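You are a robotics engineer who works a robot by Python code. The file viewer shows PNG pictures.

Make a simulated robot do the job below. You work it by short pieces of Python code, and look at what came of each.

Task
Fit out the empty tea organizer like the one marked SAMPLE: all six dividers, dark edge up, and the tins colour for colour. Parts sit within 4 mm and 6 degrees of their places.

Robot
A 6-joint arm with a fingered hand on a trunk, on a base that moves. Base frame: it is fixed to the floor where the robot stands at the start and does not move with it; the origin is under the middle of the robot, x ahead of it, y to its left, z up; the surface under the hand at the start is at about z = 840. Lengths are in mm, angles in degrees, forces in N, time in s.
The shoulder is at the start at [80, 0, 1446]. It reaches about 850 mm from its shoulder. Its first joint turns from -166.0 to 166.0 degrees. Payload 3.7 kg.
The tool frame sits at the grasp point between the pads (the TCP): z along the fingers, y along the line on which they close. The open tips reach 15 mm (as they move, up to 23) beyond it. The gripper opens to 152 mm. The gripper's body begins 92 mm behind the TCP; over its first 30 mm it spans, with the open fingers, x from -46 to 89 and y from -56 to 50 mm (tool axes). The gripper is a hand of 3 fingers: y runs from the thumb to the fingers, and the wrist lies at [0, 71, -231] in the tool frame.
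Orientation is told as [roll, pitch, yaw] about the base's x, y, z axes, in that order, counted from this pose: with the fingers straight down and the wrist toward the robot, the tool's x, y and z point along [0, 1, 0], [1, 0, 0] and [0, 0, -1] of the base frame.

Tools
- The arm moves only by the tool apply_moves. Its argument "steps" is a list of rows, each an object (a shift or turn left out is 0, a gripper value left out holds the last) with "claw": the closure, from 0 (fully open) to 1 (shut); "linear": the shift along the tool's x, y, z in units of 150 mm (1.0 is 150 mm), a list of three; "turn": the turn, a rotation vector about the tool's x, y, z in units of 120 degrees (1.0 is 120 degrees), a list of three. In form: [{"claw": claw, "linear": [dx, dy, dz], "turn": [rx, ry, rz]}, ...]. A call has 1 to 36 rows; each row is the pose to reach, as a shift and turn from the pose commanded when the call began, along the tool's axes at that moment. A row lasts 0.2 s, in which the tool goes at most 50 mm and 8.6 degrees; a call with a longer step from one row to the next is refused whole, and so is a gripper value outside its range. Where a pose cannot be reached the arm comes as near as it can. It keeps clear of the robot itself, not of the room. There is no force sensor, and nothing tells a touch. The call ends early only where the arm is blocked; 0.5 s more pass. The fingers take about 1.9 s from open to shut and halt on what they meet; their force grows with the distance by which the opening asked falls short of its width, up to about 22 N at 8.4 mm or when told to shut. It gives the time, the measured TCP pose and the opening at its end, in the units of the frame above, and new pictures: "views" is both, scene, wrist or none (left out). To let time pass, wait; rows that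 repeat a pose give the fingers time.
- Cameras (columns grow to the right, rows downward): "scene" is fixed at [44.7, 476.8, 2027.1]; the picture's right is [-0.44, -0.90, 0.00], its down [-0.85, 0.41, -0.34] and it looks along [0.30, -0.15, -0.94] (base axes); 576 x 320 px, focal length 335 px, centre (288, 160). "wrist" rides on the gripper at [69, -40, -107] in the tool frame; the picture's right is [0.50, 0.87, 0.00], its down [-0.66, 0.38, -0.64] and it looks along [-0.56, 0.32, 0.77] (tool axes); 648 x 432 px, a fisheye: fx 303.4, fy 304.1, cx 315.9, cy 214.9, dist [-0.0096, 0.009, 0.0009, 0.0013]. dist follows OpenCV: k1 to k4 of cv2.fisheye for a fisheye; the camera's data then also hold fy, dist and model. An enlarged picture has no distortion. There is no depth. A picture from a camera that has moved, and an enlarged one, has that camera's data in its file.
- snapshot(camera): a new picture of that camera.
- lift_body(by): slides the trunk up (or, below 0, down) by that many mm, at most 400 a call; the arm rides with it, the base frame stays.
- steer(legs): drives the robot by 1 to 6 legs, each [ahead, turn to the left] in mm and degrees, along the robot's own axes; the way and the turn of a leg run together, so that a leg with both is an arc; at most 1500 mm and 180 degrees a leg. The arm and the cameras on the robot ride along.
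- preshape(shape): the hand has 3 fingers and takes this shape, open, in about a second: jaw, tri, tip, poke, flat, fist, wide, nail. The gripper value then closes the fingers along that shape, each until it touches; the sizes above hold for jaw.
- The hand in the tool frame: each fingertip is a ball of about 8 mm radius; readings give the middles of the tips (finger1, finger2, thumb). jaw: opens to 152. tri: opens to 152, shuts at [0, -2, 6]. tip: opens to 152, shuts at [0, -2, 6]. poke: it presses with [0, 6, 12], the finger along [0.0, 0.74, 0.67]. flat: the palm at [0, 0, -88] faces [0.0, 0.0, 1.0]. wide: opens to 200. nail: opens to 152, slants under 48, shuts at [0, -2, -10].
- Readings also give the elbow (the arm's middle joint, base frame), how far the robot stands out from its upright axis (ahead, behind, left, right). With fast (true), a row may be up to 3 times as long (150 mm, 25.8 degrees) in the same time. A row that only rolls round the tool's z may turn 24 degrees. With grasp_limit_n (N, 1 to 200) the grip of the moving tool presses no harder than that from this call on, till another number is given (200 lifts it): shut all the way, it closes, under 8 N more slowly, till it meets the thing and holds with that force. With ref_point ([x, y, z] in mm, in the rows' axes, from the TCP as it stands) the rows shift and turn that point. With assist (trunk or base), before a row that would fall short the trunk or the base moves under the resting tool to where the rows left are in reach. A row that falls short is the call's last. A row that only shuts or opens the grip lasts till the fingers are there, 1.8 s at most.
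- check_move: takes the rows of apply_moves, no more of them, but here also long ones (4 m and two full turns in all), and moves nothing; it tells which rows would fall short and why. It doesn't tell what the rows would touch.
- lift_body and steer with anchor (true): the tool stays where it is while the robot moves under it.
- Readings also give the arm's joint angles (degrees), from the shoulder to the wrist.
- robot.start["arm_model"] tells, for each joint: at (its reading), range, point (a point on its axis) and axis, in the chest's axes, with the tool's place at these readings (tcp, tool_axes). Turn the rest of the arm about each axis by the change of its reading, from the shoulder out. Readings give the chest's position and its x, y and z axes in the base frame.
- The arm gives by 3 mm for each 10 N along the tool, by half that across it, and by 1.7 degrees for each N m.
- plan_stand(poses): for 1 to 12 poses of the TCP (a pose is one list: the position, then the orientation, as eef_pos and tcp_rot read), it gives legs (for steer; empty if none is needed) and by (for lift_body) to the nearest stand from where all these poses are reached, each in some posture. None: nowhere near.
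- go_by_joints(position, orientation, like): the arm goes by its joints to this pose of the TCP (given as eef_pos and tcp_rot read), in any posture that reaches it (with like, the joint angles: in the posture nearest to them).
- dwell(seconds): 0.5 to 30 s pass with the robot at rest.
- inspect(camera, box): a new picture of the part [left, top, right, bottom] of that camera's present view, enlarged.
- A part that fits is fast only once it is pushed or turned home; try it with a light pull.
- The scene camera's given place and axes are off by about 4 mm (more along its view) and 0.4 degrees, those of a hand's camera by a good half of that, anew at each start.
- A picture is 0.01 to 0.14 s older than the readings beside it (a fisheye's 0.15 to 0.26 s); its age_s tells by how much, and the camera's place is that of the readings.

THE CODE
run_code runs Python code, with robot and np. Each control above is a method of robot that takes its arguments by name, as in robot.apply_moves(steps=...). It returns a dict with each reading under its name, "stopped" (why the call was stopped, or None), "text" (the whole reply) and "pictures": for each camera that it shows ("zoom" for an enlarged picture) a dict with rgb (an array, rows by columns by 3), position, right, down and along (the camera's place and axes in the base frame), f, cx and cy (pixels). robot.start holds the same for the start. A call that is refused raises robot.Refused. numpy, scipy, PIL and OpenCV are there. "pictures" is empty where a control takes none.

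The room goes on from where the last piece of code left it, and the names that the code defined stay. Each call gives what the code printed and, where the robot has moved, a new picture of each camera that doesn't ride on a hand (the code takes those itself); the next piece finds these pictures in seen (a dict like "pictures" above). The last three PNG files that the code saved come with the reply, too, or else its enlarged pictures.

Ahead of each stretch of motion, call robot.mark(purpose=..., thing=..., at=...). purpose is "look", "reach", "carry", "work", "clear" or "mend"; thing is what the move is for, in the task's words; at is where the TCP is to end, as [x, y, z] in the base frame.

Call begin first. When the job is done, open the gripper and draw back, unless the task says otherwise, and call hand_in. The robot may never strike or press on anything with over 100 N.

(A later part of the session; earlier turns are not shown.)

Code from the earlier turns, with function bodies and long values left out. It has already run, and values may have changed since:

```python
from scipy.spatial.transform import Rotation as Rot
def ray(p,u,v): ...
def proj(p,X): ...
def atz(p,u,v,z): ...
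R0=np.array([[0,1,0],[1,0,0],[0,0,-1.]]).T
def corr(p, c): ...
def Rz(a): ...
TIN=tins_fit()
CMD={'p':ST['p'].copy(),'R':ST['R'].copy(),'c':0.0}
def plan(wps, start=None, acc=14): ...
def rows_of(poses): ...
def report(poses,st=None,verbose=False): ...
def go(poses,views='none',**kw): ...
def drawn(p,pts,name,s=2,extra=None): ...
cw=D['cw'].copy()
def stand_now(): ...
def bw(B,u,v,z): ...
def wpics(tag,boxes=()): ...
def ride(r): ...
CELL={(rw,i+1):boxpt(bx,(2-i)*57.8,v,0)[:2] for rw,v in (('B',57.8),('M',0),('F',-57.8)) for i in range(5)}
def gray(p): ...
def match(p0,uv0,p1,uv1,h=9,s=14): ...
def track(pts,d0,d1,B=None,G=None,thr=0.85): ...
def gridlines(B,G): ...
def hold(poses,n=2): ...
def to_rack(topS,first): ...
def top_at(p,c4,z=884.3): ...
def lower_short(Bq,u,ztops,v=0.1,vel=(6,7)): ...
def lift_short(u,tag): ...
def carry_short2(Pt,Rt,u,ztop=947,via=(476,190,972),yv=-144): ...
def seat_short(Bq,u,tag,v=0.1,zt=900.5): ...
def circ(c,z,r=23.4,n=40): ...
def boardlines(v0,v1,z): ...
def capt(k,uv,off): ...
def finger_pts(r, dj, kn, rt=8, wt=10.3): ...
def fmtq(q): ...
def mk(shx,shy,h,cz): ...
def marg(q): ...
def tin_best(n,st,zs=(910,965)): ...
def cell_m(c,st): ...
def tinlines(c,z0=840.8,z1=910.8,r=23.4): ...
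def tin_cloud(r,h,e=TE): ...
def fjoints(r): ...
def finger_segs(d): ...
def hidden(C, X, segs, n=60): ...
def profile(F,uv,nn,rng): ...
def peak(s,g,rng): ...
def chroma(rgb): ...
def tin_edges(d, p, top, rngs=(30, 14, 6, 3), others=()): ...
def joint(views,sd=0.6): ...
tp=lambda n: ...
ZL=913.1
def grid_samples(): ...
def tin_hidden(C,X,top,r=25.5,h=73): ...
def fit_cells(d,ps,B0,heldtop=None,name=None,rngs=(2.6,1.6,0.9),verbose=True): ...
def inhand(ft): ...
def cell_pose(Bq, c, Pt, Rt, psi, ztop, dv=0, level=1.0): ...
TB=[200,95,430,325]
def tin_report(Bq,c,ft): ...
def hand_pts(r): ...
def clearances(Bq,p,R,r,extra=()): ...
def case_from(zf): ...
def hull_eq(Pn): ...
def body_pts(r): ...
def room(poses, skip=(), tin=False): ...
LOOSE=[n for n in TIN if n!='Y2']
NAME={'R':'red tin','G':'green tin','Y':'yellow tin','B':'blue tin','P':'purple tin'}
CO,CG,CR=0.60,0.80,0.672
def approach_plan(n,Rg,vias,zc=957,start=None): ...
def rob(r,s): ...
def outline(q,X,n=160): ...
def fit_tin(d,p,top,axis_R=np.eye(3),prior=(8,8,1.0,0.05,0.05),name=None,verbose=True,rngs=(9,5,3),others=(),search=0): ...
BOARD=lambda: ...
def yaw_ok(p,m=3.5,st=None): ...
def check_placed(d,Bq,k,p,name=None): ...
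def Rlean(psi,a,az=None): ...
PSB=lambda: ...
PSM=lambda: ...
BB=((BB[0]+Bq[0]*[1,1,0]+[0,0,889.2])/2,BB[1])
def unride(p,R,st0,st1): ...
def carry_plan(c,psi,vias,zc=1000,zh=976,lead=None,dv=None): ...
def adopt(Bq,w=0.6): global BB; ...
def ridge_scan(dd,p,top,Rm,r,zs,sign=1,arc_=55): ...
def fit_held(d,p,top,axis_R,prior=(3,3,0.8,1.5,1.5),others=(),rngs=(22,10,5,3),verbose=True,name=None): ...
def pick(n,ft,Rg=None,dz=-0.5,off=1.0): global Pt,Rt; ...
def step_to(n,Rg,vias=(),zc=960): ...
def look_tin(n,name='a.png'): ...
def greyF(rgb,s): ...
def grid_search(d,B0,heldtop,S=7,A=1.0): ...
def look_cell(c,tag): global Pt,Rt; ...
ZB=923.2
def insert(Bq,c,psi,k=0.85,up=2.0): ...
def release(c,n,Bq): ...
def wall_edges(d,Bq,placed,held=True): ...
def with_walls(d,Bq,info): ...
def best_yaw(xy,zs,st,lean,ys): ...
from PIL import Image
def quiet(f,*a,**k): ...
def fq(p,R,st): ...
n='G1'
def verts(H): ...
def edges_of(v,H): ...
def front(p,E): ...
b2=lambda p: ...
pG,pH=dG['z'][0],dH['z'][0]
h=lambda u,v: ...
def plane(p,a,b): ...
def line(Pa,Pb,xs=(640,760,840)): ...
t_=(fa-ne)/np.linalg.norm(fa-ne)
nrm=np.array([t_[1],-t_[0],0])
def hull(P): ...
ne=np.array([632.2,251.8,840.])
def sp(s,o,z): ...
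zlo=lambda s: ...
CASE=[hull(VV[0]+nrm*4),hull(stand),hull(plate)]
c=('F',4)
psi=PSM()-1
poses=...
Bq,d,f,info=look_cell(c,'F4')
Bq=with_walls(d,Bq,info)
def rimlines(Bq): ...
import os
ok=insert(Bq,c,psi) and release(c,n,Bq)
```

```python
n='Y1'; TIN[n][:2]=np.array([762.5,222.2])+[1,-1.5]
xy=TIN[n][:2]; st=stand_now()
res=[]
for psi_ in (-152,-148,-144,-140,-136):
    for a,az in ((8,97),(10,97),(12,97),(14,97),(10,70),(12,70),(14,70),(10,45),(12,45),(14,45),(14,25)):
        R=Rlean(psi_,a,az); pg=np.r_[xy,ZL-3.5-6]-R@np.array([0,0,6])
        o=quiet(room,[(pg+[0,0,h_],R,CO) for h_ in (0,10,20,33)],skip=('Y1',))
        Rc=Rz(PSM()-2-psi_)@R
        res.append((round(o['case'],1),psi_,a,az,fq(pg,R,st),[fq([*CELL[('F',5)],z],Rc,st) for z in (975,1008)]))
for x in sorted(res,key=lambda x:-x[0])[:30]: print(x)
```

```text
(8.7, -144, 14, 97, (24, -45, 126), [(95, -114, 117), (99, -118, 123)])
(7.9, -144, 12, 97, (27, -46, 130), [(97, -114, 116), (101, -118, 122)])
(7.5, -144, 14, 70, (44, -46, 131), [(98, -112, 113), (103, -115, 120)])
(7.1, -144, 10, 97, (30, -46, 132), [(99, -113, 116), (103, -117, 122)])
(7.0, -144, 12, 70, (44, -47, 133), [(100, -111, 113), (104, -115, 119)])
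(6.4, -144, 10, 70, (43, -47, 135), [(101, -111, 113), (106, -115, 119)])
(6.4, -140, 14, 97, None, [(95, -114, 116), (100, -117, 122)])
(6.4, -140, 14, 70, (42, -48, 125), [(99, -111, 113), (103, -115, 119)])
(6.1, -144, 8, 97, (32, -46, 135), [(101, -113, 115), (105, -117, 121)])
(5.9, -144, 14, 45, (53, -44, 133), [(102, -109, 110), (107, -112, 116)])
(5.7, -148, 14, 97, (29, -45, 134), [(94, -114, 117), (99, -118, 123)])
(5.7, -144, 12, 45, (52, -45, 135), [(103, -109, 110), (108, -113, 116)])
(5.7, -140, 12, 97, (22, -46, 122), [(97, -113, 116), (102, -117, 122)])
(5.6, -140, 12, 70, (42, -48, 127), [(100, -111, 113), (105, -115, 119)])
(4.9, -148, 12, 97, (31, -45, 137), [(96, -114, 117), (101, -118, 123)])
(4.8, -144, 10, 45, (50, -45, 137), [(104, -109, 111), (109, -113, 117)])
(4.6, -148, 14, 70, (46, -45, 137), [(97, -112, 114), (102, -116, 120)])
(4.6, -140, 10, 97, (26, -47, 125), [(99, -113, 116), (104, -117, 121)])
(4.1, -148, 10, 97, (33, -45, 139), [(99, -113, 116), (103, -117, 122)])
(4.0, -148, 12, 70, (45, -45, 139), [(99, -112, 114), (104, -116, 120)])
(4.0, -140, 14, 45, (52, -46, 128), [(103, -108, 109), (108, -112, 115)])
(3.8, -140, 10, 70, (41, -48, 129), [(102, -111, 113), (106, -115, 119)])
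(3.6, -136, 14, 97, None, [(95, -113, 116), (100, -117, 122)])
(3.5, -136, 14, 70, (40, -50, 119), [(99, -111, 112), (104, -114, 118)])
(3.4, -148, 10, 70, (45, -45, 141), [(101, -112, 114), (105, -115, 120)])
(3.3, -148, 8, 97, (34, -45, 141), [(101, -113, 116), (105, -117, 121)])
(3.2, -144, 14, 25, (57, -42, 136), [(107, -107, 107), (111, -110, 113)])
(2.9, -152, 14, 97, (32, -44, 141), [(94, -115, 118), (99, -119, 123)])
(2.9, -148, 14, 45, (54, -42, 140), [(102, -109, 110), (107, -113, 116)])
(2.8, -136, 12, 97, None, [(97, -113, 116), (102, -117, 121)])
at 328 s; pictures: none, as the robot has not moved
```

```python
print(fjoints(38.5),fjoints(35.4),fjoints(29.3))
def casecl(p,R,r_):
    P=body_pts(r_); W=P@R.T+p; out=[]
    for H in CASE:
        s=(W@H[:,:3].T+H[:,3]).max(1); i=s.argmin(); out.append((round(s[i],1),P[i].round(0).tolist()))
    return out
for a,az in ((10,70),(12,70),(12,60),(14,60)):
    R=Rlean(-144,a,az); pg=np.r_[xy,ZL-3.5-6]-R@np.array([0,0,6])
    for r_ in (38.5,36.5,29.3): print(a,az,r_,casecl(pg,R,r_))
    print('  hover',casecl(pg-R[:,2]*33,R,38.5))
```

```text
[(38.5, 6.0), (np.float64(52.5), np.float64(-12.5)), (np.float64(60.0), np.float64(-44.0)), (42, -98.0)] [(35.4, 6.0), (np.float64(50.17041420118343), np.float64(-11.91301775147929)), (np.float64(58.532544378698226), np.float64(-43.44970414201183)), (42, -98.0)] [(29.3, 6.0), (np.float64(45.58639053254438), np.float64(-10.757988165680473)), (np.float64(55.64497041420118), np.float64(-42.366863905325445)), (42, -98.0)]
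10 70 38.5 [(np.float64(13.0), [-47.0, -27.0, -95.0]), (np.float64(11.2), [-55.0, 21.0, -10.0]), (np.float64(6.2), [-55.0, 21.0, -10.0])]
10 70 36.5 [(np.float64(13.0), [-47.0, -27.0, -95.0]), (np.float64(12.1), [-54.0, 21.0, -10.0]), (np.float64(7.1), [-54.0, 21.0, -10.0])]
10 70 29.3 [(np.float64(13.0), [-47.0, -27.0, -95.0]), (np.float64(14.1), [-11.0, -62.0, -42.0]), (np.float64(9.1), [-11.0, -62.0, -42.0])]
  hover [(np.float64(18.2), [-47.0, -27.0, -95.0]), (np.float64(17.9), [-9.0, -58.0, -7.0]), (np.float64(12.1), [-53.0, 20.0, -5.0])]
12 70 38.5 [(np.float64(15.8), [-56.0, 22.0, -11.0]), (np.float64(11.8), [-55.0, 21.0, -10.0]), (np.float64(6.8), [-55.0, 21.0, -10.0])]
12 70 36.5 [(np.float64(16.4), [-47.0, -27.0, -95.0]), (np.float64(12.6), [-54.0, 21.0, -10.0]), (np.float64(7.6), [-54.0, 21.0, -10.0])]
12 70 29.3 [(np.float64(16.4), [-47.0, -27.0, -95.0]), (np.float64(15.7), [-49.0, 18.0, -11.0]), (np.float64(10.7), [-49.0, 18.0, -11.0])]
  hover [(np.float64(21.9), [-55.0, 21.0, -10.0]), (np.float64(19.6), [-9.0, -58.0, -7.0]), (np.float64(13.5), [-53.0, 20.0, -5.0])]
12 60 38.5 [(np.float64(14.3), [-47.0, -27.0, -95.0]), (np.float64(11.3), [-55.0, 21.0, -10.0]), (np.float64(6.3), [-55.0, 21.0, -10.0])]
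12 60 36.5 [(np.float64(14.3), [-47.0, -27.0, -95.0]), (np.float64(12.1), [-54.0, 21.0, -10.0]), (np.float64(7.1), [-54.0, 21.0, -10.0])]
12 60 29.3 [(np.float64(14.3), [-47.0, -27.0, -95.0]), (np.float64(14.9), [-11.0, -62.0, -42.0]), (np.float64(9.8), [-55.0, 21.0, -32.0])]
  hover [(np.float64(19.8), [-47.0, -27.0, -95.0]), (np.float64(18.7), [-9.0, -58.0, -7.0]), (np.float64(12.4), [-53.0, 20.0, -5.0])]
14 60 38.5 [(np.float64(15.9), [-56.0, 22.0, -11.0]), (np.float64(11.7), [-55.0, 21.0, -10.0]), (np.float64(6.7), [-55.0, 21.0, -10.0])]
14 60 36.5 [(np.float64(16.6), [-54.0, 21.0, -11.0]), (np.float64(12.6), [-54.0, 21.0, -10.0]), (np.float64(7.6), [-54.0, 21.0, -10.0])]
14 60 29.3 [(np.float64(17.3), [-47.0, -27.0, -95.0]), (np.float64(15.6), [-49.0, 18.0, -11.0]), (np.float64(10.6), [-49.0, 18.0, -11.0])]
  hover [(np.float64(22.0), [-55.0, 21.0, -10.0]), (np.float64(20.1), [-50.0, 18.0, -4.0]), (np.float64(13.5), [-56.0, 24.0, -7.0])]
at 328 s; pictures: none, as the robot has not moved
```

```python
CO=0.61
Rg=Rlean(-144,11,72); pg=np.r_[xy,ZL-3.5-6]-Rg@np.array([0,0,6]); ph=pg-Rg[:,2]*36
p0=CMD['p'].copy(); via=np.array([728,160,968.]); u0=(via[:2]-p0[:2])/np.linalg.norm(via[:2]-p0[:2])
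poses=hold(plan([dict(p=[*p0[:2],944],v=16,r=5),dict(p=[*(p0[:2]+8*u0),966],r=14),dict(p=via,R=Rg,c=CO,r=30),dict(p=ph+[-4,-10,18],v=26,r=10),dict(p=ph,v=14)]))
report(poses,verbose=True); o=room(poses[1:]); txt=robot.check_move(steps=rows_of(poses))['text']; print(txt)
```

```text
[ 460. -110.  934.] [   5.    4. -149.] 0.64 [ 46.   0. 112.  43. -97. 108.]
[ 462. -108.  952.] [   5.    4. -149.] 0.64 [  45.    1.  115.   43. -100.  111.]
[477. -93. 966.] [   5.    4. -149.] 0.63 [  41.    2.  118.   42. -100.  116.]
[502. -67. 966.] [   3.    4. -149.] 0.63 [ 35.   3. 117.  41. -97. 121.]
[533. -37. 967.] [   2.    5. -148.] 0.63 [ 28.   4. 114.  39. -93. 126.]
[564.  -6. 967.] [   1.    6. -147.] 0.63 [ 21.   7. 111.  37. -90. 130.]
[594.  25. 967.] [  -1.    6. -147.] 0.62 [ 15.  10. 107.  36. -86. 134.]
[625.  56. 967.] [  -2.    7. -146.] 0.62 [ 10.  14. 101.  35. -83. 138.]
[656.  87. 967.] [  -3.    7. -146.] 0.62 [  5.  18.  95.  34. -79. 140.]
[687. 118. 968.] [  -5.    8. -145.] 0.61 [  1.  23.  87.  34. -75. 142.]
[715. 148. 968.] [  -6.    9. -145.] 0.61 [ -2.  28.  78.  34. -70. 142.]
[738. 175. 966.] [  -6.    9. -145.] 0.61 [ -5.  32.  70.  34. -66. 143.]
[752. 196. 964.] [  -7.    9. -145.] 0.61 [ -8.  35.  64.  33. -62. 143.]
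[759. 209. 953.] [  -7.    9. -145.] 0.61 [ -9.  37.  58.  34. -57. 142.]
[761. 213. 945.] [  -7.    9. -145.] 0.61 [-10.  38.  55.  34. -55. 141.]
[761. 213. 945.] [  -7.    9. -145.] 0.61 [-10.  38.  55.  34. -55. 141.]
[761. 213. 945.] [  -7.    9. -145.] 0.61 [-10.  38.  55.  34. -55. 141.]
rows 17 joint margins [118.  66.  29. 121.  15.  29.] max step 8.7
clear {'case': 14.3, 'Y1': 20.2, 'M4cell': 22.3, 'F3cell': 22.1, 'F4cell': 14.7, 'board': 21.1}
every row is in reach
fingertips at the last pose, as now bent (base frame): [[764.0, 180.0, 933.0], [728.0, 228.0, 940.0], [789.0, 234.0, 945.0]]
at 328 s; pictures: scene
```

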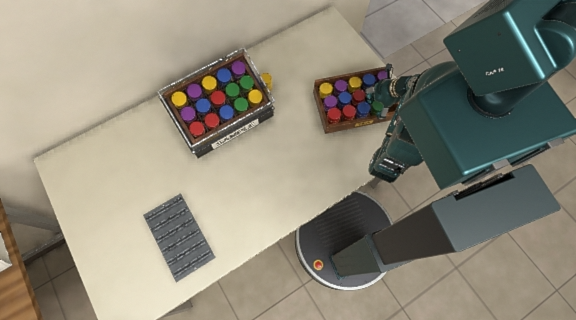

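```python
robot.mark(purpose='reach',thing=NAME['Y'],at=[*xy,ZL])
r=go(poses); ft=look_tin(n); print(ft['top'])
dY=wpics('Y1look',([0,100,300,400],[120,140,380,400]))
pz=dict(corr(dY['z'][1],cw)); pz['rgb']=b2(pz)
PL=[np.linspace(sp(-8,o_,zlo(-8)+z_),sp(232,o_,zlo(232)+z_),60) for o_,z_ in ((4,0),(4,11))]+[np.linspace(sp(0,0,840),sp(220,0,840),40)]
drawn(pz,front(pz,PL),'z1.png',s=2)
Image.fromarray(b2(dY['full'])).resize((1296,864)).save('z2.png')
```

```text
err [-0.4  1.  -0.7] [-0.   -0.03  0.  ]
t 331.3 pos [760.6, 214.1, 944.1] rot [-6.5, 8.9, -144.5] w 60.6 stopped None
 q [-9.9, 37.5, 0.0, 55.3, 34.2, -55.3, 141.0] base [115.1, 99.0, -5.1] chest [113.7, 97.9, 1431.9]
 tips [[31.8, 19.5, 6.4], [-33.1, 18.8, 6.3], [0.2, -38.8, 7.0]]
held fit d [-0.69  0.14 -1.18] tilt [-0. -0.] inliers [32, 30, 59, 58]
offset from estimate [-0.3  2.8]
[763.16 223.5  912.37]
at 331 s; pictures: scene, a.png, z1.png, z2.png
```

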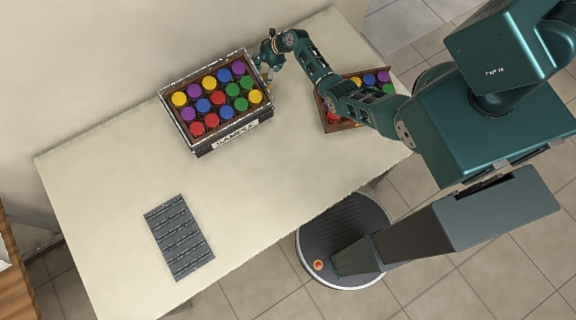

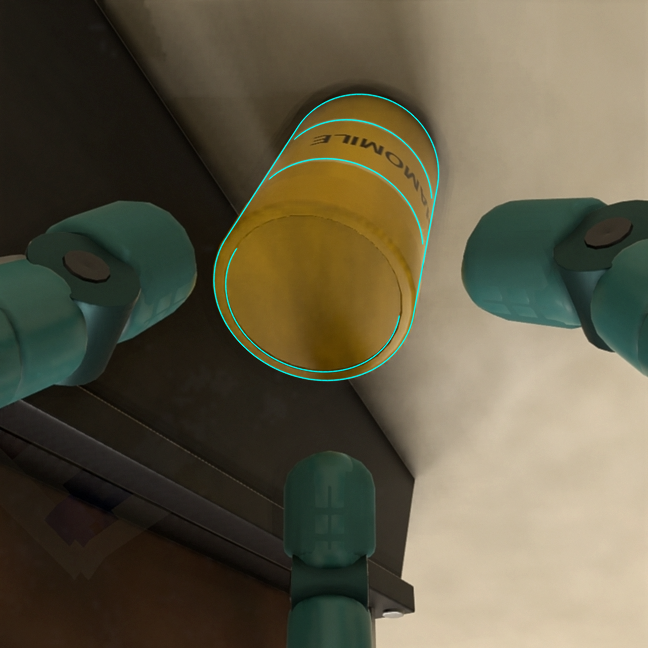

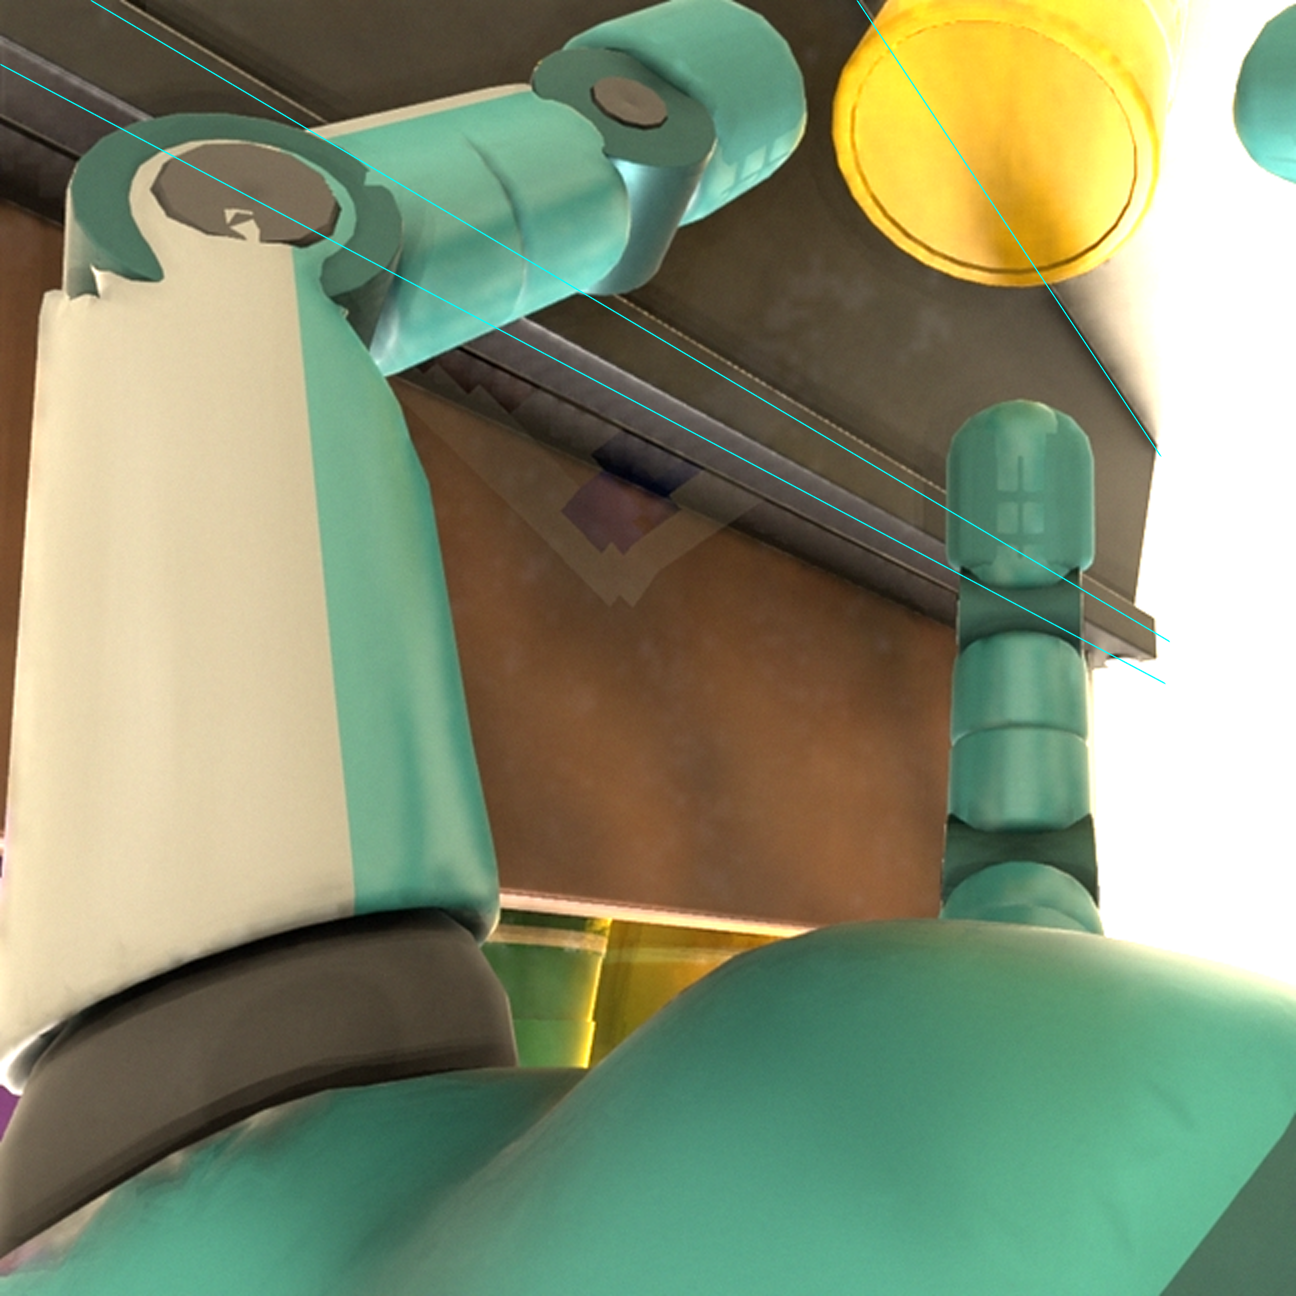

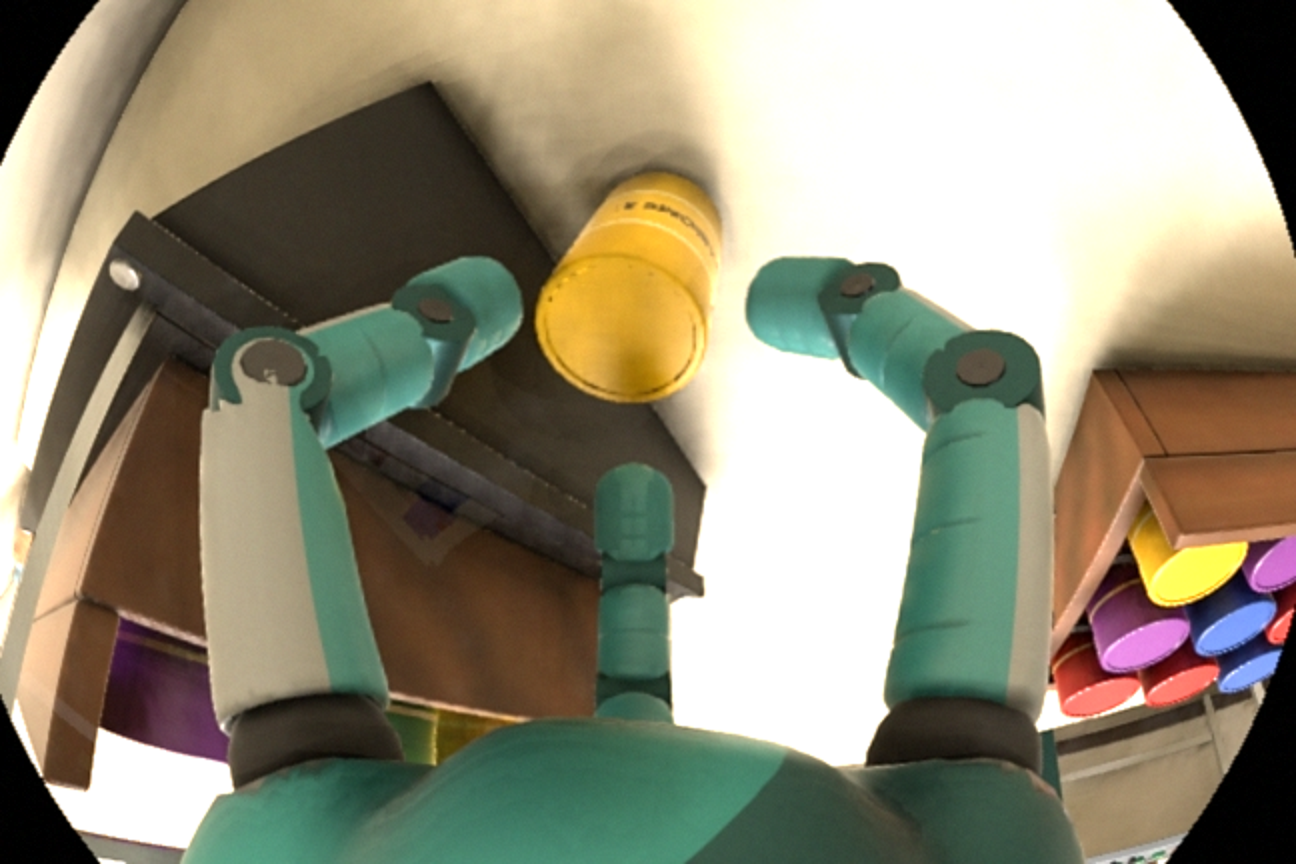

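```python
pY=corr(dY['z'][1],cw); pGc,pHc=corr(pG,cw),corr(pH,cw)
for nm,g_,h_,y_ in (('lower',((52,233),(877,489)),((0,381),(857,542)),((306,121),(1155,618))),('upper',((0,268),(877,504)),((0,444),(857,559)),((150,115),(1155,657)))):
    for pp,ab in ((pGc,g_),(pHc,h_)):
        L=line(plane(pp,*ab),plane(pY,*y_),xs=(660,730,790)); print(nm,'overhang',((L-ne)@nrm).round(1),'z',L[:,2].round(1),'model z',np.round([zlo((q-ne)@t_) for q in L],1))
print('stand foot',[(round((atz(pY,*h(*q),840)-ne)@nrm,1)) for q in ((1156,450),(1052,286),(862,2))],'tin',round((ft['top']-ne)@nrm,1))
```

```text
lower overhang [-4.7 -6.5 -8. ] z [895.8 920.9 942.5] model z [905.8 931.2 953. ]
lower overhang [ 2.3  0.4 -1.3] z [900.9 926.  947.5] model z [905.5 930.9 952.7]
upper overhang [-9.  -5.4 -2.3] z [903.2 931.7 956.2] model z [906.  931.2 952.8]
upper overhang [-0.8  1.1  2.8] z [908.6 936.  959.5] model z [905.6 930.9 952.6]
stand foot [np.float64(-0.1), np.float64(1.1), np.float64(0.8)] tin 43.3
at 331 s; pictures: none, as the robot has not moved
```

```python
def tri(obs):
    A=np.zeros((3,3));b=np.zeros(3)
    for p,uv in obs:
        o,d_=ray(p,*h(*uv)); d_=d_/np.linalg.norm(d_); M=np.eye(3)-np.outer(d_,d_); A+=M;b+=M@o
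    X=np.linalg.solve(A,b); return X,[np.round((proj(p,X)[0]-h(*uv))*2,1) for p,uv in obs]
pYf=corr(dY['full'],cw)
for nm,obs in (('near low',[(pGc,(877,489)),(pHc,(857,542)),(pY,(1155,618))]),('near up',[(pGc,(877,504)),(pHc,(857,559)),(pY,(1155,657))]),('far low',[(pGc,(52,233)),(pYf,(138,212))]),('stand near',[(pGc,(885,420)),(pHc,(872,458)),(pY,(1157,452))]),('stand far',[(pGc,(573,124)),(pHc,(502,135)),(pYf,(433,82))])):
    X,e=tri(obs); print(nm,X.round(1),'s',round((X-ne)@t_,1),'over',round((X-ne)@nrm,1),'model z',round(zlo((X-ne)@t_),1),e)
xy=ft['top'][:2]
for off in (0,1,2):
    pg=np.r_[xy,ZL-3.5-6]-Rg@np.array([0,0,6])+nrm*off
    print(off,[min(x[0] for x in casecl(pg+[0,0,hh],Rg,38.2)) for hh in (0,5,10,17,25)])
```

```text
near low [631.8 247.8 891. ] s -0.9 over 4.0 model z 895.2 [array([-2.6,  0.4]), array([2.6, 0.2]), array([ 0.8, -1.3])]
near up [627.9 248.4 898. ] s -4.6 over 2.9 model z 893.8 [array([-2.4,  0.5]), array([2.5, 1.2]), array([ 0.6, -3.6])]
far low [854.4 275.3 973.1] s 223.4 over 2.4 model z 975.9 [array([0.9, 1.6]), array([-0.1, -1.6])]
stand near [633.4 252.2 838.1] s 1.2 over -0.3 model z 895.9 [array([-0.8,  1.4]), array([0.8, 0.6]), array([ 0.8, -4.7])]
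stand far [851.8 275.2 841.5] s 220.8 over 2.1 model z 975.0 [array([-1.1,  1. ]), array([1.7, 0.7]), array([ 0.2, -1.7])]
0 [np.float64(3.9), np.float64(3.9), np.float64(3.9), np.float64(3.9), np.float64(4.5)]
1 [np.float64(4.9), np.float64(4.9), np.float64(4.9), np.float64(4.9), np.float64(5.5)]
2 [np.float64(5.9), np.float64(5.9), np.float64(5.9), np.float64(5.9), np.float64(6.5)]
at 331 s; pictures: none, as the robot has not moved
```

```python
TIN[n][:2]=xy
pg=np.r_[xy,ZL-3.5-6]-Rg@np.array([0.866*1.5,-0.5*1.5,6])+nrm*2.0
poses=plan([dict(p=pg+[0,0,17]+nrm*0.7,R=Rg,v=12,r=5),dict(p=pg,v=10)])
print([min(x[0] for x in casecl(p_,R_,38.2)) for p_,R_,c_ in poses]); room(poses)
r=go(poses+[(pg,Rg,CO),(pg,Rg,CG)])
print(np.linalg.norm(np.array(r['fingertips'])[:,:2],axis=1))
d=wpics(n+'grip',(TB,)); f=fit_held(d,d['z'][0],np.r_[xy,ZL],np.eye(3),name='a.png'); Pt,Rt=inhand(f); print('in hand',Pt.round(1))
Image.fromarray(b2(d['full'])).resize((1296,864)).save('z2.png')
```

```text
[np.float64(10.4), np.float64(6.3), np.float64(5.4), np.float64(5.1)]
clear {'case': 5.2, 'Y1': 5.0}
err [-0.6  0.3 -0.1] [ 0.16  0.09 -0.07]
t 333.4 pos [761.1, 221.3, 909.4] rot [-6.7, 8.9, -144.6] w 46.3 stopped None
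 q [-10.7, 39.2, 0.0, 44.6, 37.9, -47.5, 135.0] base [115.1, 99.0, -5.1] chest [114.1, 98.0, 1431.9]
 tips [[24.8, 13.9, 4.2], [-25.6, 15.1, 4.1], [0.1, -29.2, 5.6]]
[28.43 29.72 29.2 ]
held fit d [-0.44 -0.67 -1.97] tilt [ 1.1  -0.95] inliers [29, 24, 49, 27]
in hand [-1.  -2.1 -1.2]
at 333 s; pictures: scene, a.png, z2.png
```

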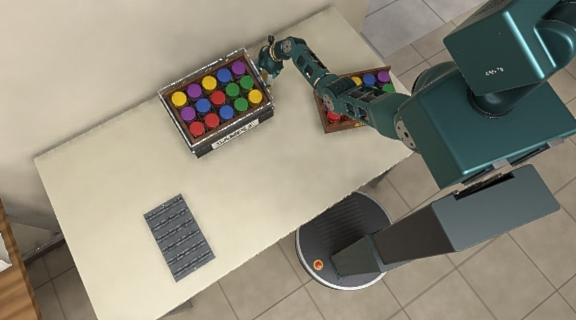

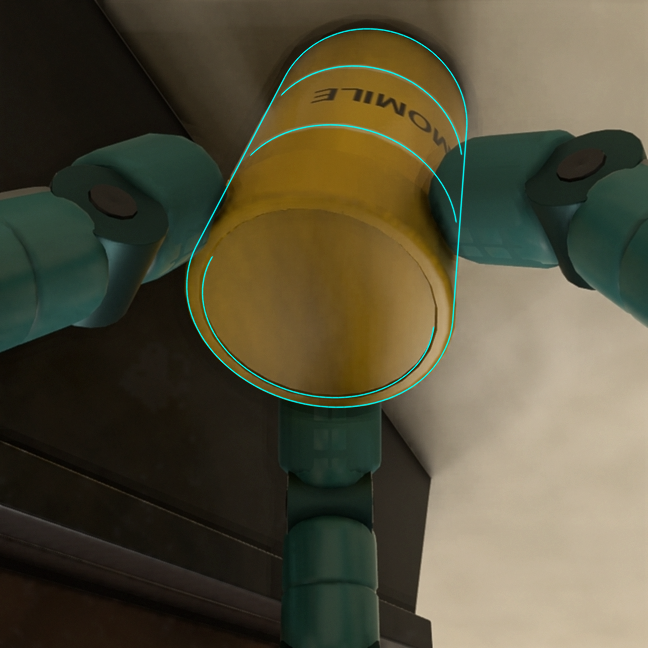

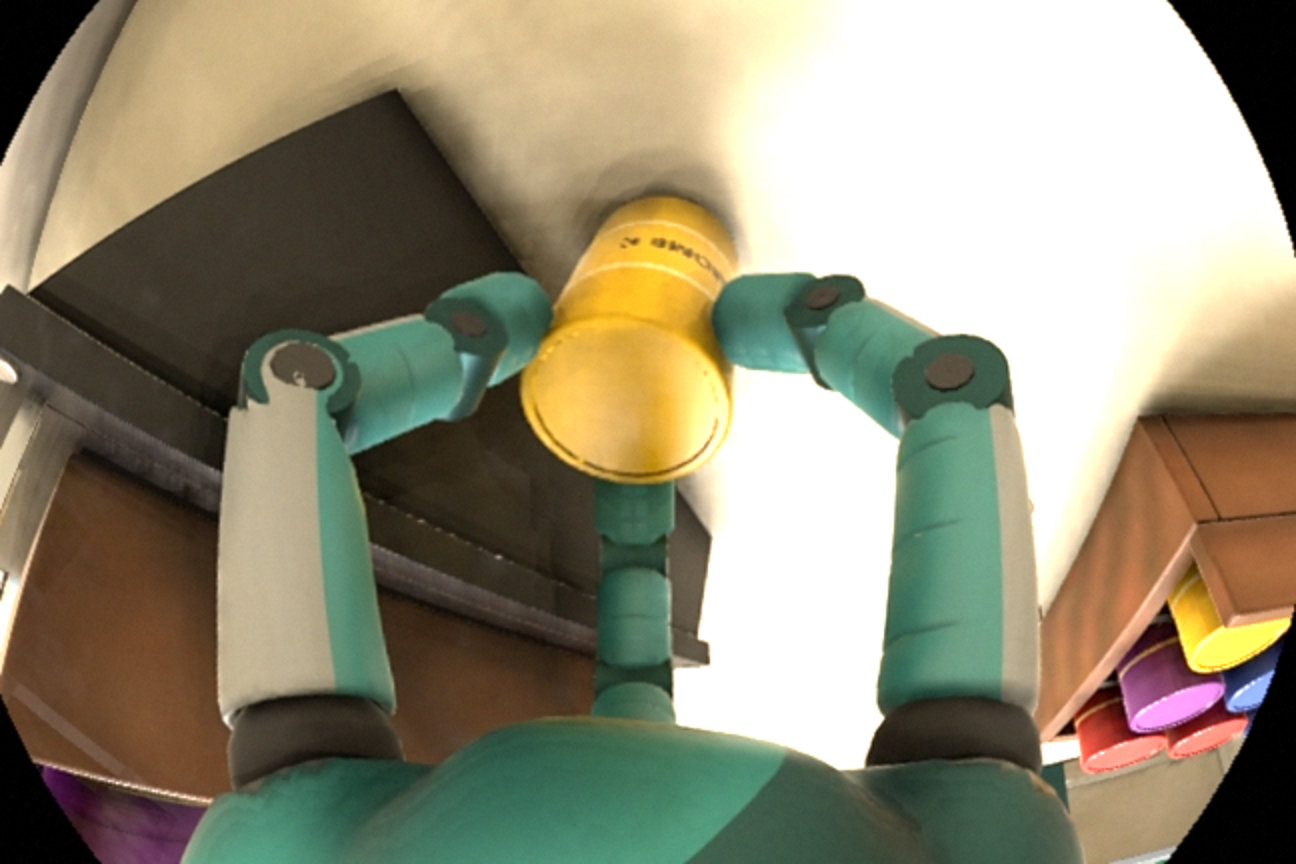

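```python
LOOSE.remove(n)
for pr in ((3,3,0.05,1.5,1.5),(3,3,0.8,1.5,1.5),(3,3,3,1.5,1.5)):
    f_=fit_held(d,d['z'][0],np.r_[xy,912.8],np.eye(3),prior=pr,rngs=(10,5,3,2),name='a%d.png'%int(pr[2]*10)); print(pr,f_['top'].round(1),inhand(f_)[0].round(1),f_['inl'])
ims=[Image.open('a%d.png'%k).crop((150,0,510,430)).resize((648,774),Image.LANCZOS) for k in (0,30)]
for k in (0,8,30): os.remove('a%d.png'%k)
Image.fromarray(np.hstack([np.array(i_) for i_ in ims])).save('z1.png')
```

```text
held fit d [ 1.82 -2.28 -0.01] tilt [2.44 1.51] inliers [27, 0, 52, 34]
(3, 3, 0.05, 1.5, 1.5) [765.  221.2 912.8] [ 1.4 -3.3 -3. ] 113
held fit d [-0.45 -0.65 -1.7 ] tilt [ 1.08 -0.93] inliers [32, 24, 46, 26]
(3, 3, 0.8, 1.5, 1.5) [762.7 222.8 911.1] [-1.  -2.1 -1.2] 128
held fit d [-0.58 -0.55 -1.88] tilt [ 1.02 -1.04] inliers [31, 23, 44, 27]
(3, 3, 3, 1.5, 1.5) [762.6 223.  910.9] [-1.1 -2.1 -1. ] 125
at 333 s; pictures: z1.png
```

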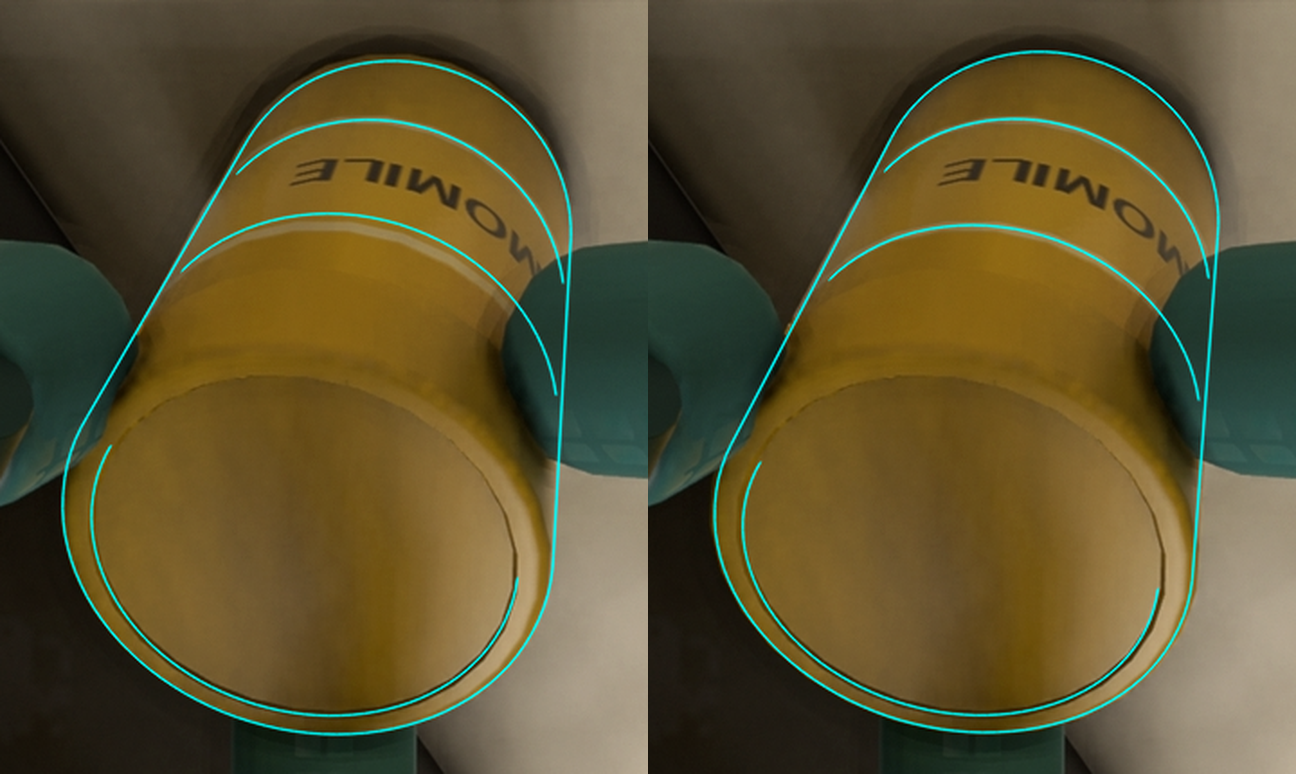

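```python
c=('F',5); p0=CMD['p'].copy(); R_=CMD['R'].copy()
room([(p0+[0,0,hh],R_,CG) for hh in (0,10,20,30,45)],tin=True)
st=stand_now()
for dz in (0,42):
  for psi in (PSM()-6,PSM()-2):
    pT,RT=cell_pose(BB,c,Pt,Rt,psi,976,dv=-0.6)
    print(dz,round(psi),[fq([*pT[:2],z],RT,(*st[:3],st[3]+dz)) for z in (921,pT[2],1009)])
print(Rot.from_matrix(RT@R0.T).as_euler('xyz',degrees=True))
```

```text
clear {'case': 8.6}
0 -154 [(93, -102, 107), (102, -109, 116), (107, -114, 122)]
0 -150 [(92, -105, 105), (101, -112, 113), (106, -116, 120)]
42 -154 [(85, -96, 101), (95, -104, 109), (101, -109, 115)]
42 -150 [(83, -99, 98), (94, -106, 106), (100, -111, 112)]
[  -6.14    7.43 -150.77]
at 333 s; pictures: none, as the robot has not moved
```

```python
robot.mark(purpose='carry',thing=NAME['Y'],at=[*CELL[c],923])
r=robot.lift_body(by=42); ride(r)
print(np.linalg.norm(np.array(r['fingertips'])[:,:2],axis=1))
d=wpics(n+'up',(TB,)); f=fit_held(d,d['z'][0],CMD['p']+CMD['R']@Pt,CMD['R']@Rt,prior=(1,1,0.8,0.8,0.8),rngs=(10,6,3),name='a.png')
assert f['inl']>80 and np.abs(f['x'][:3]).max()<2.5
psi=PSM()-3; p0=CMD['p'].copy(); pT,RT=cell_pose(BB,c,Pt,Rt,psi,976,dv=-0.6)
u=(pT[:2]-p0[:2])/np.linalg.norm(pT[:2]-p0[:2])
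w=[dict(p=p0+nrm*14+[-5,0,16],v=18,r=8),dict(p=[*(p0[:2]+80*u+nrm[:2]*10),1015],v=40,r=35),dict(p=[*(pT[:2]-5*u),1009],R=RT,r=14),dict(p=pT,R=RT,v=14)]
poses=hold(plan(w)); report(poses,verbose=True); o=room(poses,tin=True); txt=robot.check_move(steps=rows_of(poses))['text']; print(txt)
assert txt.startswith('every row') and min(o.values())>5
r=go(poses)
Bq,d,f,info=look_cell(c,'F5'); Bq=with_walls(d,Bq,info); print({k:v for k,v in info.items() if not hasattr(v,'shape') or np.size(v)<5})
```

```text
t 334.6 pos [761.0, 221.3, 951.8] rot [-6.6, 8.8, -144.5] w 46.3 stopped None
 q [-10.7, 39.2, 0.0, 44.5, 37.9, -47.5, 135.0] base [115.1, 99.0, -5.1] chest [115.2, 97.4, 1474.5]
 tips [[24.8, 13.9, 4.2], [-25.6, 15.1, 4.1], [0.1, -29.2, 5.6]]
sync: shift [-0.5  0.2 42.6] [-0.03  0.02 -0.03] meas-cmd [-0.1  0.1 -0.3] [0.05 0.09 0.05] fit 1.3
[28.43 29.72 29.2 ]
held fit d [-0.16 -0.05 -0.12] tilt [ 0.32 -0.14] inliers [32, 22, 46, 37]
[759. 214. 960.] [  -7.    9. -145.] 0.8 [-10.  38.  49.  37. -50. 137.]
[752. 200. 974.] [  -7.    9. -145.] 0.8 [ -8.  35.  57.  35. -55. 139.]
[735. 178. 992.] [  -7.    9. -145.] 0.8 [ -6.  31.  68.  34. -63. 141.]
[ 712.  150. 1010.] [  -6.    9. -145.] 0.8 [ -2.  27.  79.  34. -70. 143.]
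[ 686.  118. 1014.] [  -6.    9. -145.] 0.8 [  2.  23.  87.  36. -76. 142.]
[ 657.   84. 1014.] [  -6.    9. -146.] 0.8 [  7.  19.  93.  38. -80. 140.]
[ 628.   49. 1013.] [  -6.    8. -147.] 0.8 [ 13.  16.  98.  40. -84. 137.]
[ 599.   15. 1012.] [  -6.    8. -148.] 0.8 [ 19.  13. 102.  42. -89. 134.]
[ 571.  -19. 1012.] [  -6.    8. -148.] 0.8 [ 26.  12. 104.  45. -93. 131.]
[ 542.  -54. 1011.] [  -6.    8. -149.] 0.8 [ 33.  11. 105.  47. -97. 127.]
[ 513.  -88. 1010.] [  -6.    8. -150.] 0.8 [  41.   11.  105.   49. -102.  123.]
[ 484. -122. 1010.] [  -6.    8. -151.] 0.8 [  48.   12.  104.   50. -106.  119.]
[ 461. -151. 1009.] [  -6.    7. -151.] 0.8 [  53.   13.  102.   51. -109.  115.]
[ 449. -164.  997.] [  -6.    7. -152.] 0.8 [  56.   13.   98.   51. -108.  111.]
[ 448. -165.  983.] [  -6.    7. -152.] 0.8 [  56.   13.   96.   50. -107.  109.]
[ 447. -167.  974.] [  -6.    7. -152.] 0.8 [  56.   13.   94.   50. -106.  107.]
[ 447. -167.  974.] [  -6.    7. -152.] 0.8 [  56.   13.   94.   50. -106.  107.]
[ 447. -167.  974.] [  -6.    7. -152.] 0.8 [  56.   13.   94.   50. -106.  107.]
rows 18 joint margins [108.  77.  42. 113.   6.  29.] max step 11.3
clear {'case': 16.8, 'B1cell': 18.0, 'B2cell': 17.1, 'B3cell': 18.1, 'M1cell': 18.9, 'M2cell': 16.6, 'M3cell': 15.9, 'M4cell': 15.2, 'M5cell': 11.0, 'F3cell': 16.8, 'F4cell': 8.9, 'box': 8.0, 'board': 13.5}
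every row is in reach
fingertips at the last pose, as now bent (base frame): [[448.0, -194.0, 965.0], [422.0, -150.0, 970.0], [473.0, -152.0, 973.0]]
err [-0.4  0.3  0.2] [-0.14 -0.04 -0.15]
t 338.6 pos [446.9, -166.2, 973.8] rot [-6.0, 7.4, -151.9] w 46.3 stopped None
 q [56.4, 12.8, 0.0, 94.5, 50.0, -105.9, 107.2] base [115.1, 99.0, -5.1] chest [114.7, 97.3, 1474.5]
 tips [[24.8, 13.9, 4.2], [-25.4, 14.8, 4.9], [0.4, -29.3, 5.3]]
held fit d [ 0.12 -0.28 -0.14] tilt [ 0.64 -0.22] inliers [28, 24, 45, 57]
search score 0.26 shift [0. 0. 0.] yaw 0.0
grid d [-0.75  0.47 -0.29] rot [-0.    0.    0.22] offs [-0.1  0.1 -0.  -0.  -0.   0. ] inliers [26, 15, 0, 0, 0, 15] of 72
tin rel. cell: top [ -0.3  -0.  976.1] bottom [  0.5   0.1 903.1]
box shift [-0.8  0.5 -0.3] 0.22
walls {'right': (0.12, 0.38, 30)}
tin rel. cell: top [ -0.2  -0.  976.1] bottom [  0.6   0.1 903.1]
good False
{'long': 41, 'short': 15, 'off': array([0.54, 0.07]), 'good': False}
at 339 s; pictures: scene, a.png, b.png
```

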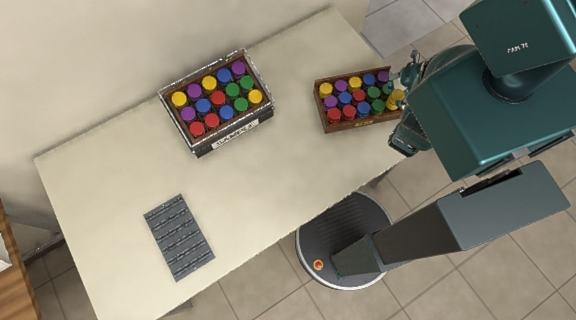

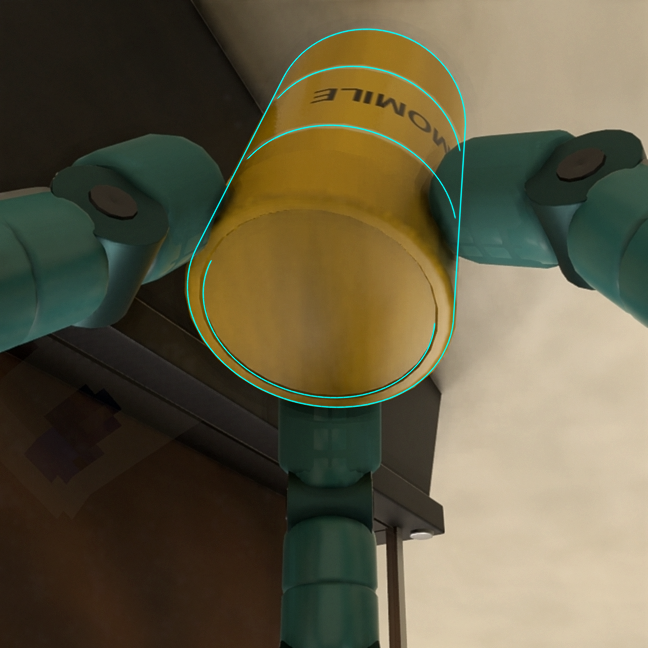

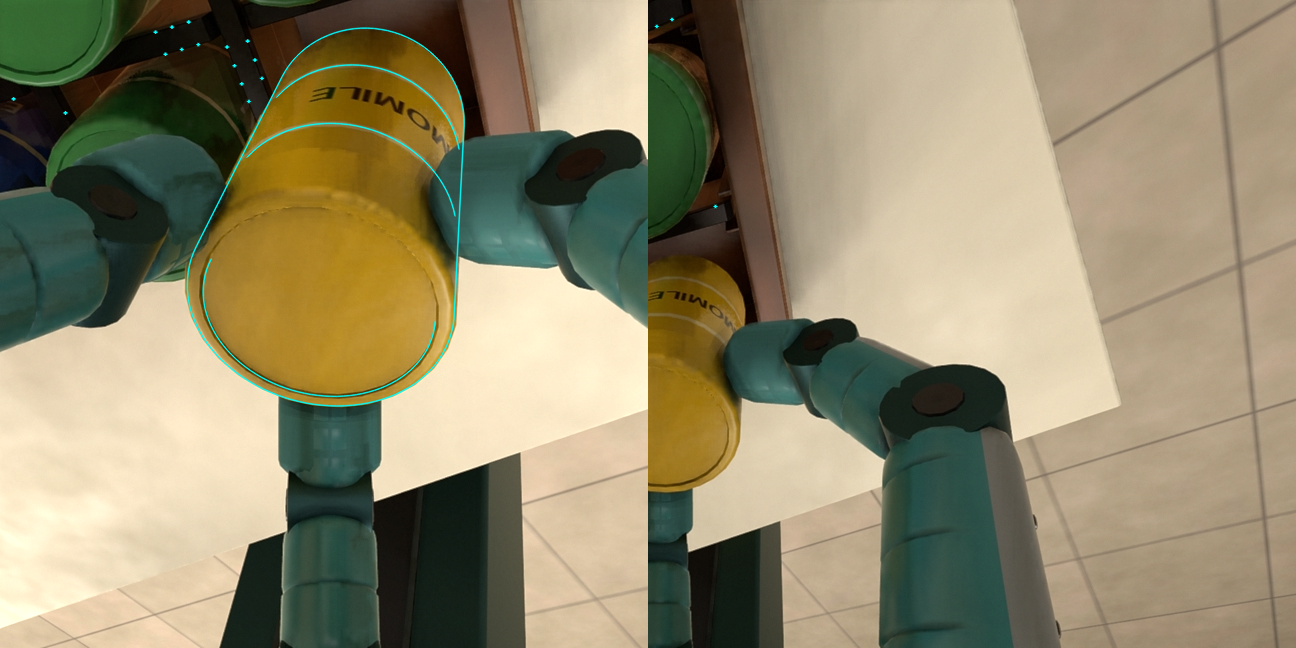

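```python
dd=wpics('F5b',([230,10,410,190],[120,20,340,240]))
def gridlines(Bq):
    L=rimlines(Bq)
    for v in (-28.9,28.9):
        for s in (-2.5,2.5): L.append(np.linspace(bw(Bq,-143,v+s,889.2),bw(Bq,143,v+s,889.2),40))
    for u_ in (-86.7,-28.9,28.9,86.7):
        for s in (-2.5,2.5): L.append(np.linspace(bw(Bq,u_+s,-85,889.2),bw(Bq,u_+s,85,889.2),40))
    return L
ims=[]
for p_ in dd['z']:
    q_=dict(corr(p_,cw)); q_['rgb']=np.clip(p_['rgb'].astype(float)*1.8,0,255).astype(np.uint8); drawn(q_,front(q_,gridlines(Bq)),'t.png',s=1); ims.append(np.array(Image.open('t.png')))
os.remove('t.png'); Image.fromarray(np.hstack(ims)).save('z1.png')
p2,R2=cell_pose(Bq,c,Pt,Rt,psi,ZB+1.5); print(clearances(Bq,p2,R2,35.4))
for dp in (-3,3,6):
    p2,R2=cell_pose(Bq,c,Pt,Rt,psi+dp,ZB+1.5); print(dp,clearances(Bq,p2,R2,35.4))
```

```text
{'board': 97.6, 'M4': 9.8, 'M5': 5.9, 'F4': 11.0, 'rim': 9.3}
-3 {'board': 96.1, 'M4': 10.2, 'M5': 4.1, 'F4': 12.7, 'rim': 9.3}
3 {'board': 99.2, 'M4': 9.6, 'M5': 7.8, 'F4': 9.2, 'rim': 9.3}
6 {'board': 100.8, 'M4': 9.5, 'M5': 9.6, 'F4': 7.3, 'rim': 9.3}
at 339 s; pictures: z1.png
```

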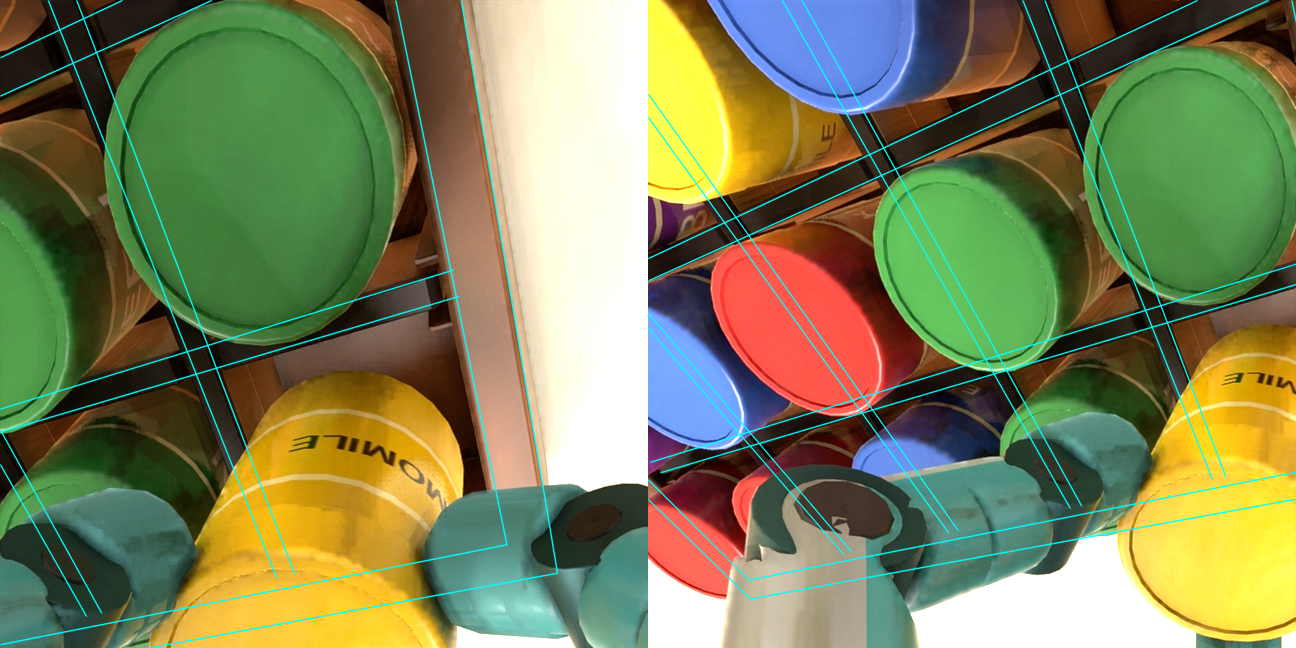

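```python
ok=insert(Bq,c,psi+3,up=1.2) and release(c,n,Bq); adopt(Bq,0.4); print(ok)
```

```text
fingers {'board': 99.1, 'M4': 9.3, 'M5': 7.7, 'F4': 9.1, 'rim': 9.0}
err [0.5 0.4 0.2] [-0.15  0.08  0.  ]
t 340.7 pos [447.9, -165.9, 922.1] rot [-5.6, 6.8, -148.7] w 46.3 stopped None
 q [55.5, 12.9, 0.0, 83.2, 47.4, -100.0, 96.7] base [115.1, 99.0, -5.1] chest [115.1, 98.2, 1473.8]
 tips [[24.8, 13.9, 4.2], [-25.4, 14.8, 4.9], [-1.0, -29.1, 4.3]]
held fit d [-0.09 -0.07 -0.05] tilt [ 0.08 -0.23] inliers [0, 16, 44, 17]
in place
err [0.3 0.5 0.8] [-0.15  0.08  0.  ]
t 342.2 pos [447.7, -165.8, 924.7] rot [-5.6, 6.8, -148.7] w 53.7 stopped None
 q [55.6, 12.7, 0.0, 84.0, 47.5, -100.4, 97.1] base [115.1, 99.0, -5.1] chest [115.1, 98.2, 1473.8]
 tips [[27.4, 16.8, 5.4], [-28.8, 17.0, 6.1], [-0.4, -33.5, 5.6]]
('F', 5) top rel. cell [  1.5   2.3 924.1] inliers 62 of 75
settled
True
at 342 s; pictures: scene, c.png
```

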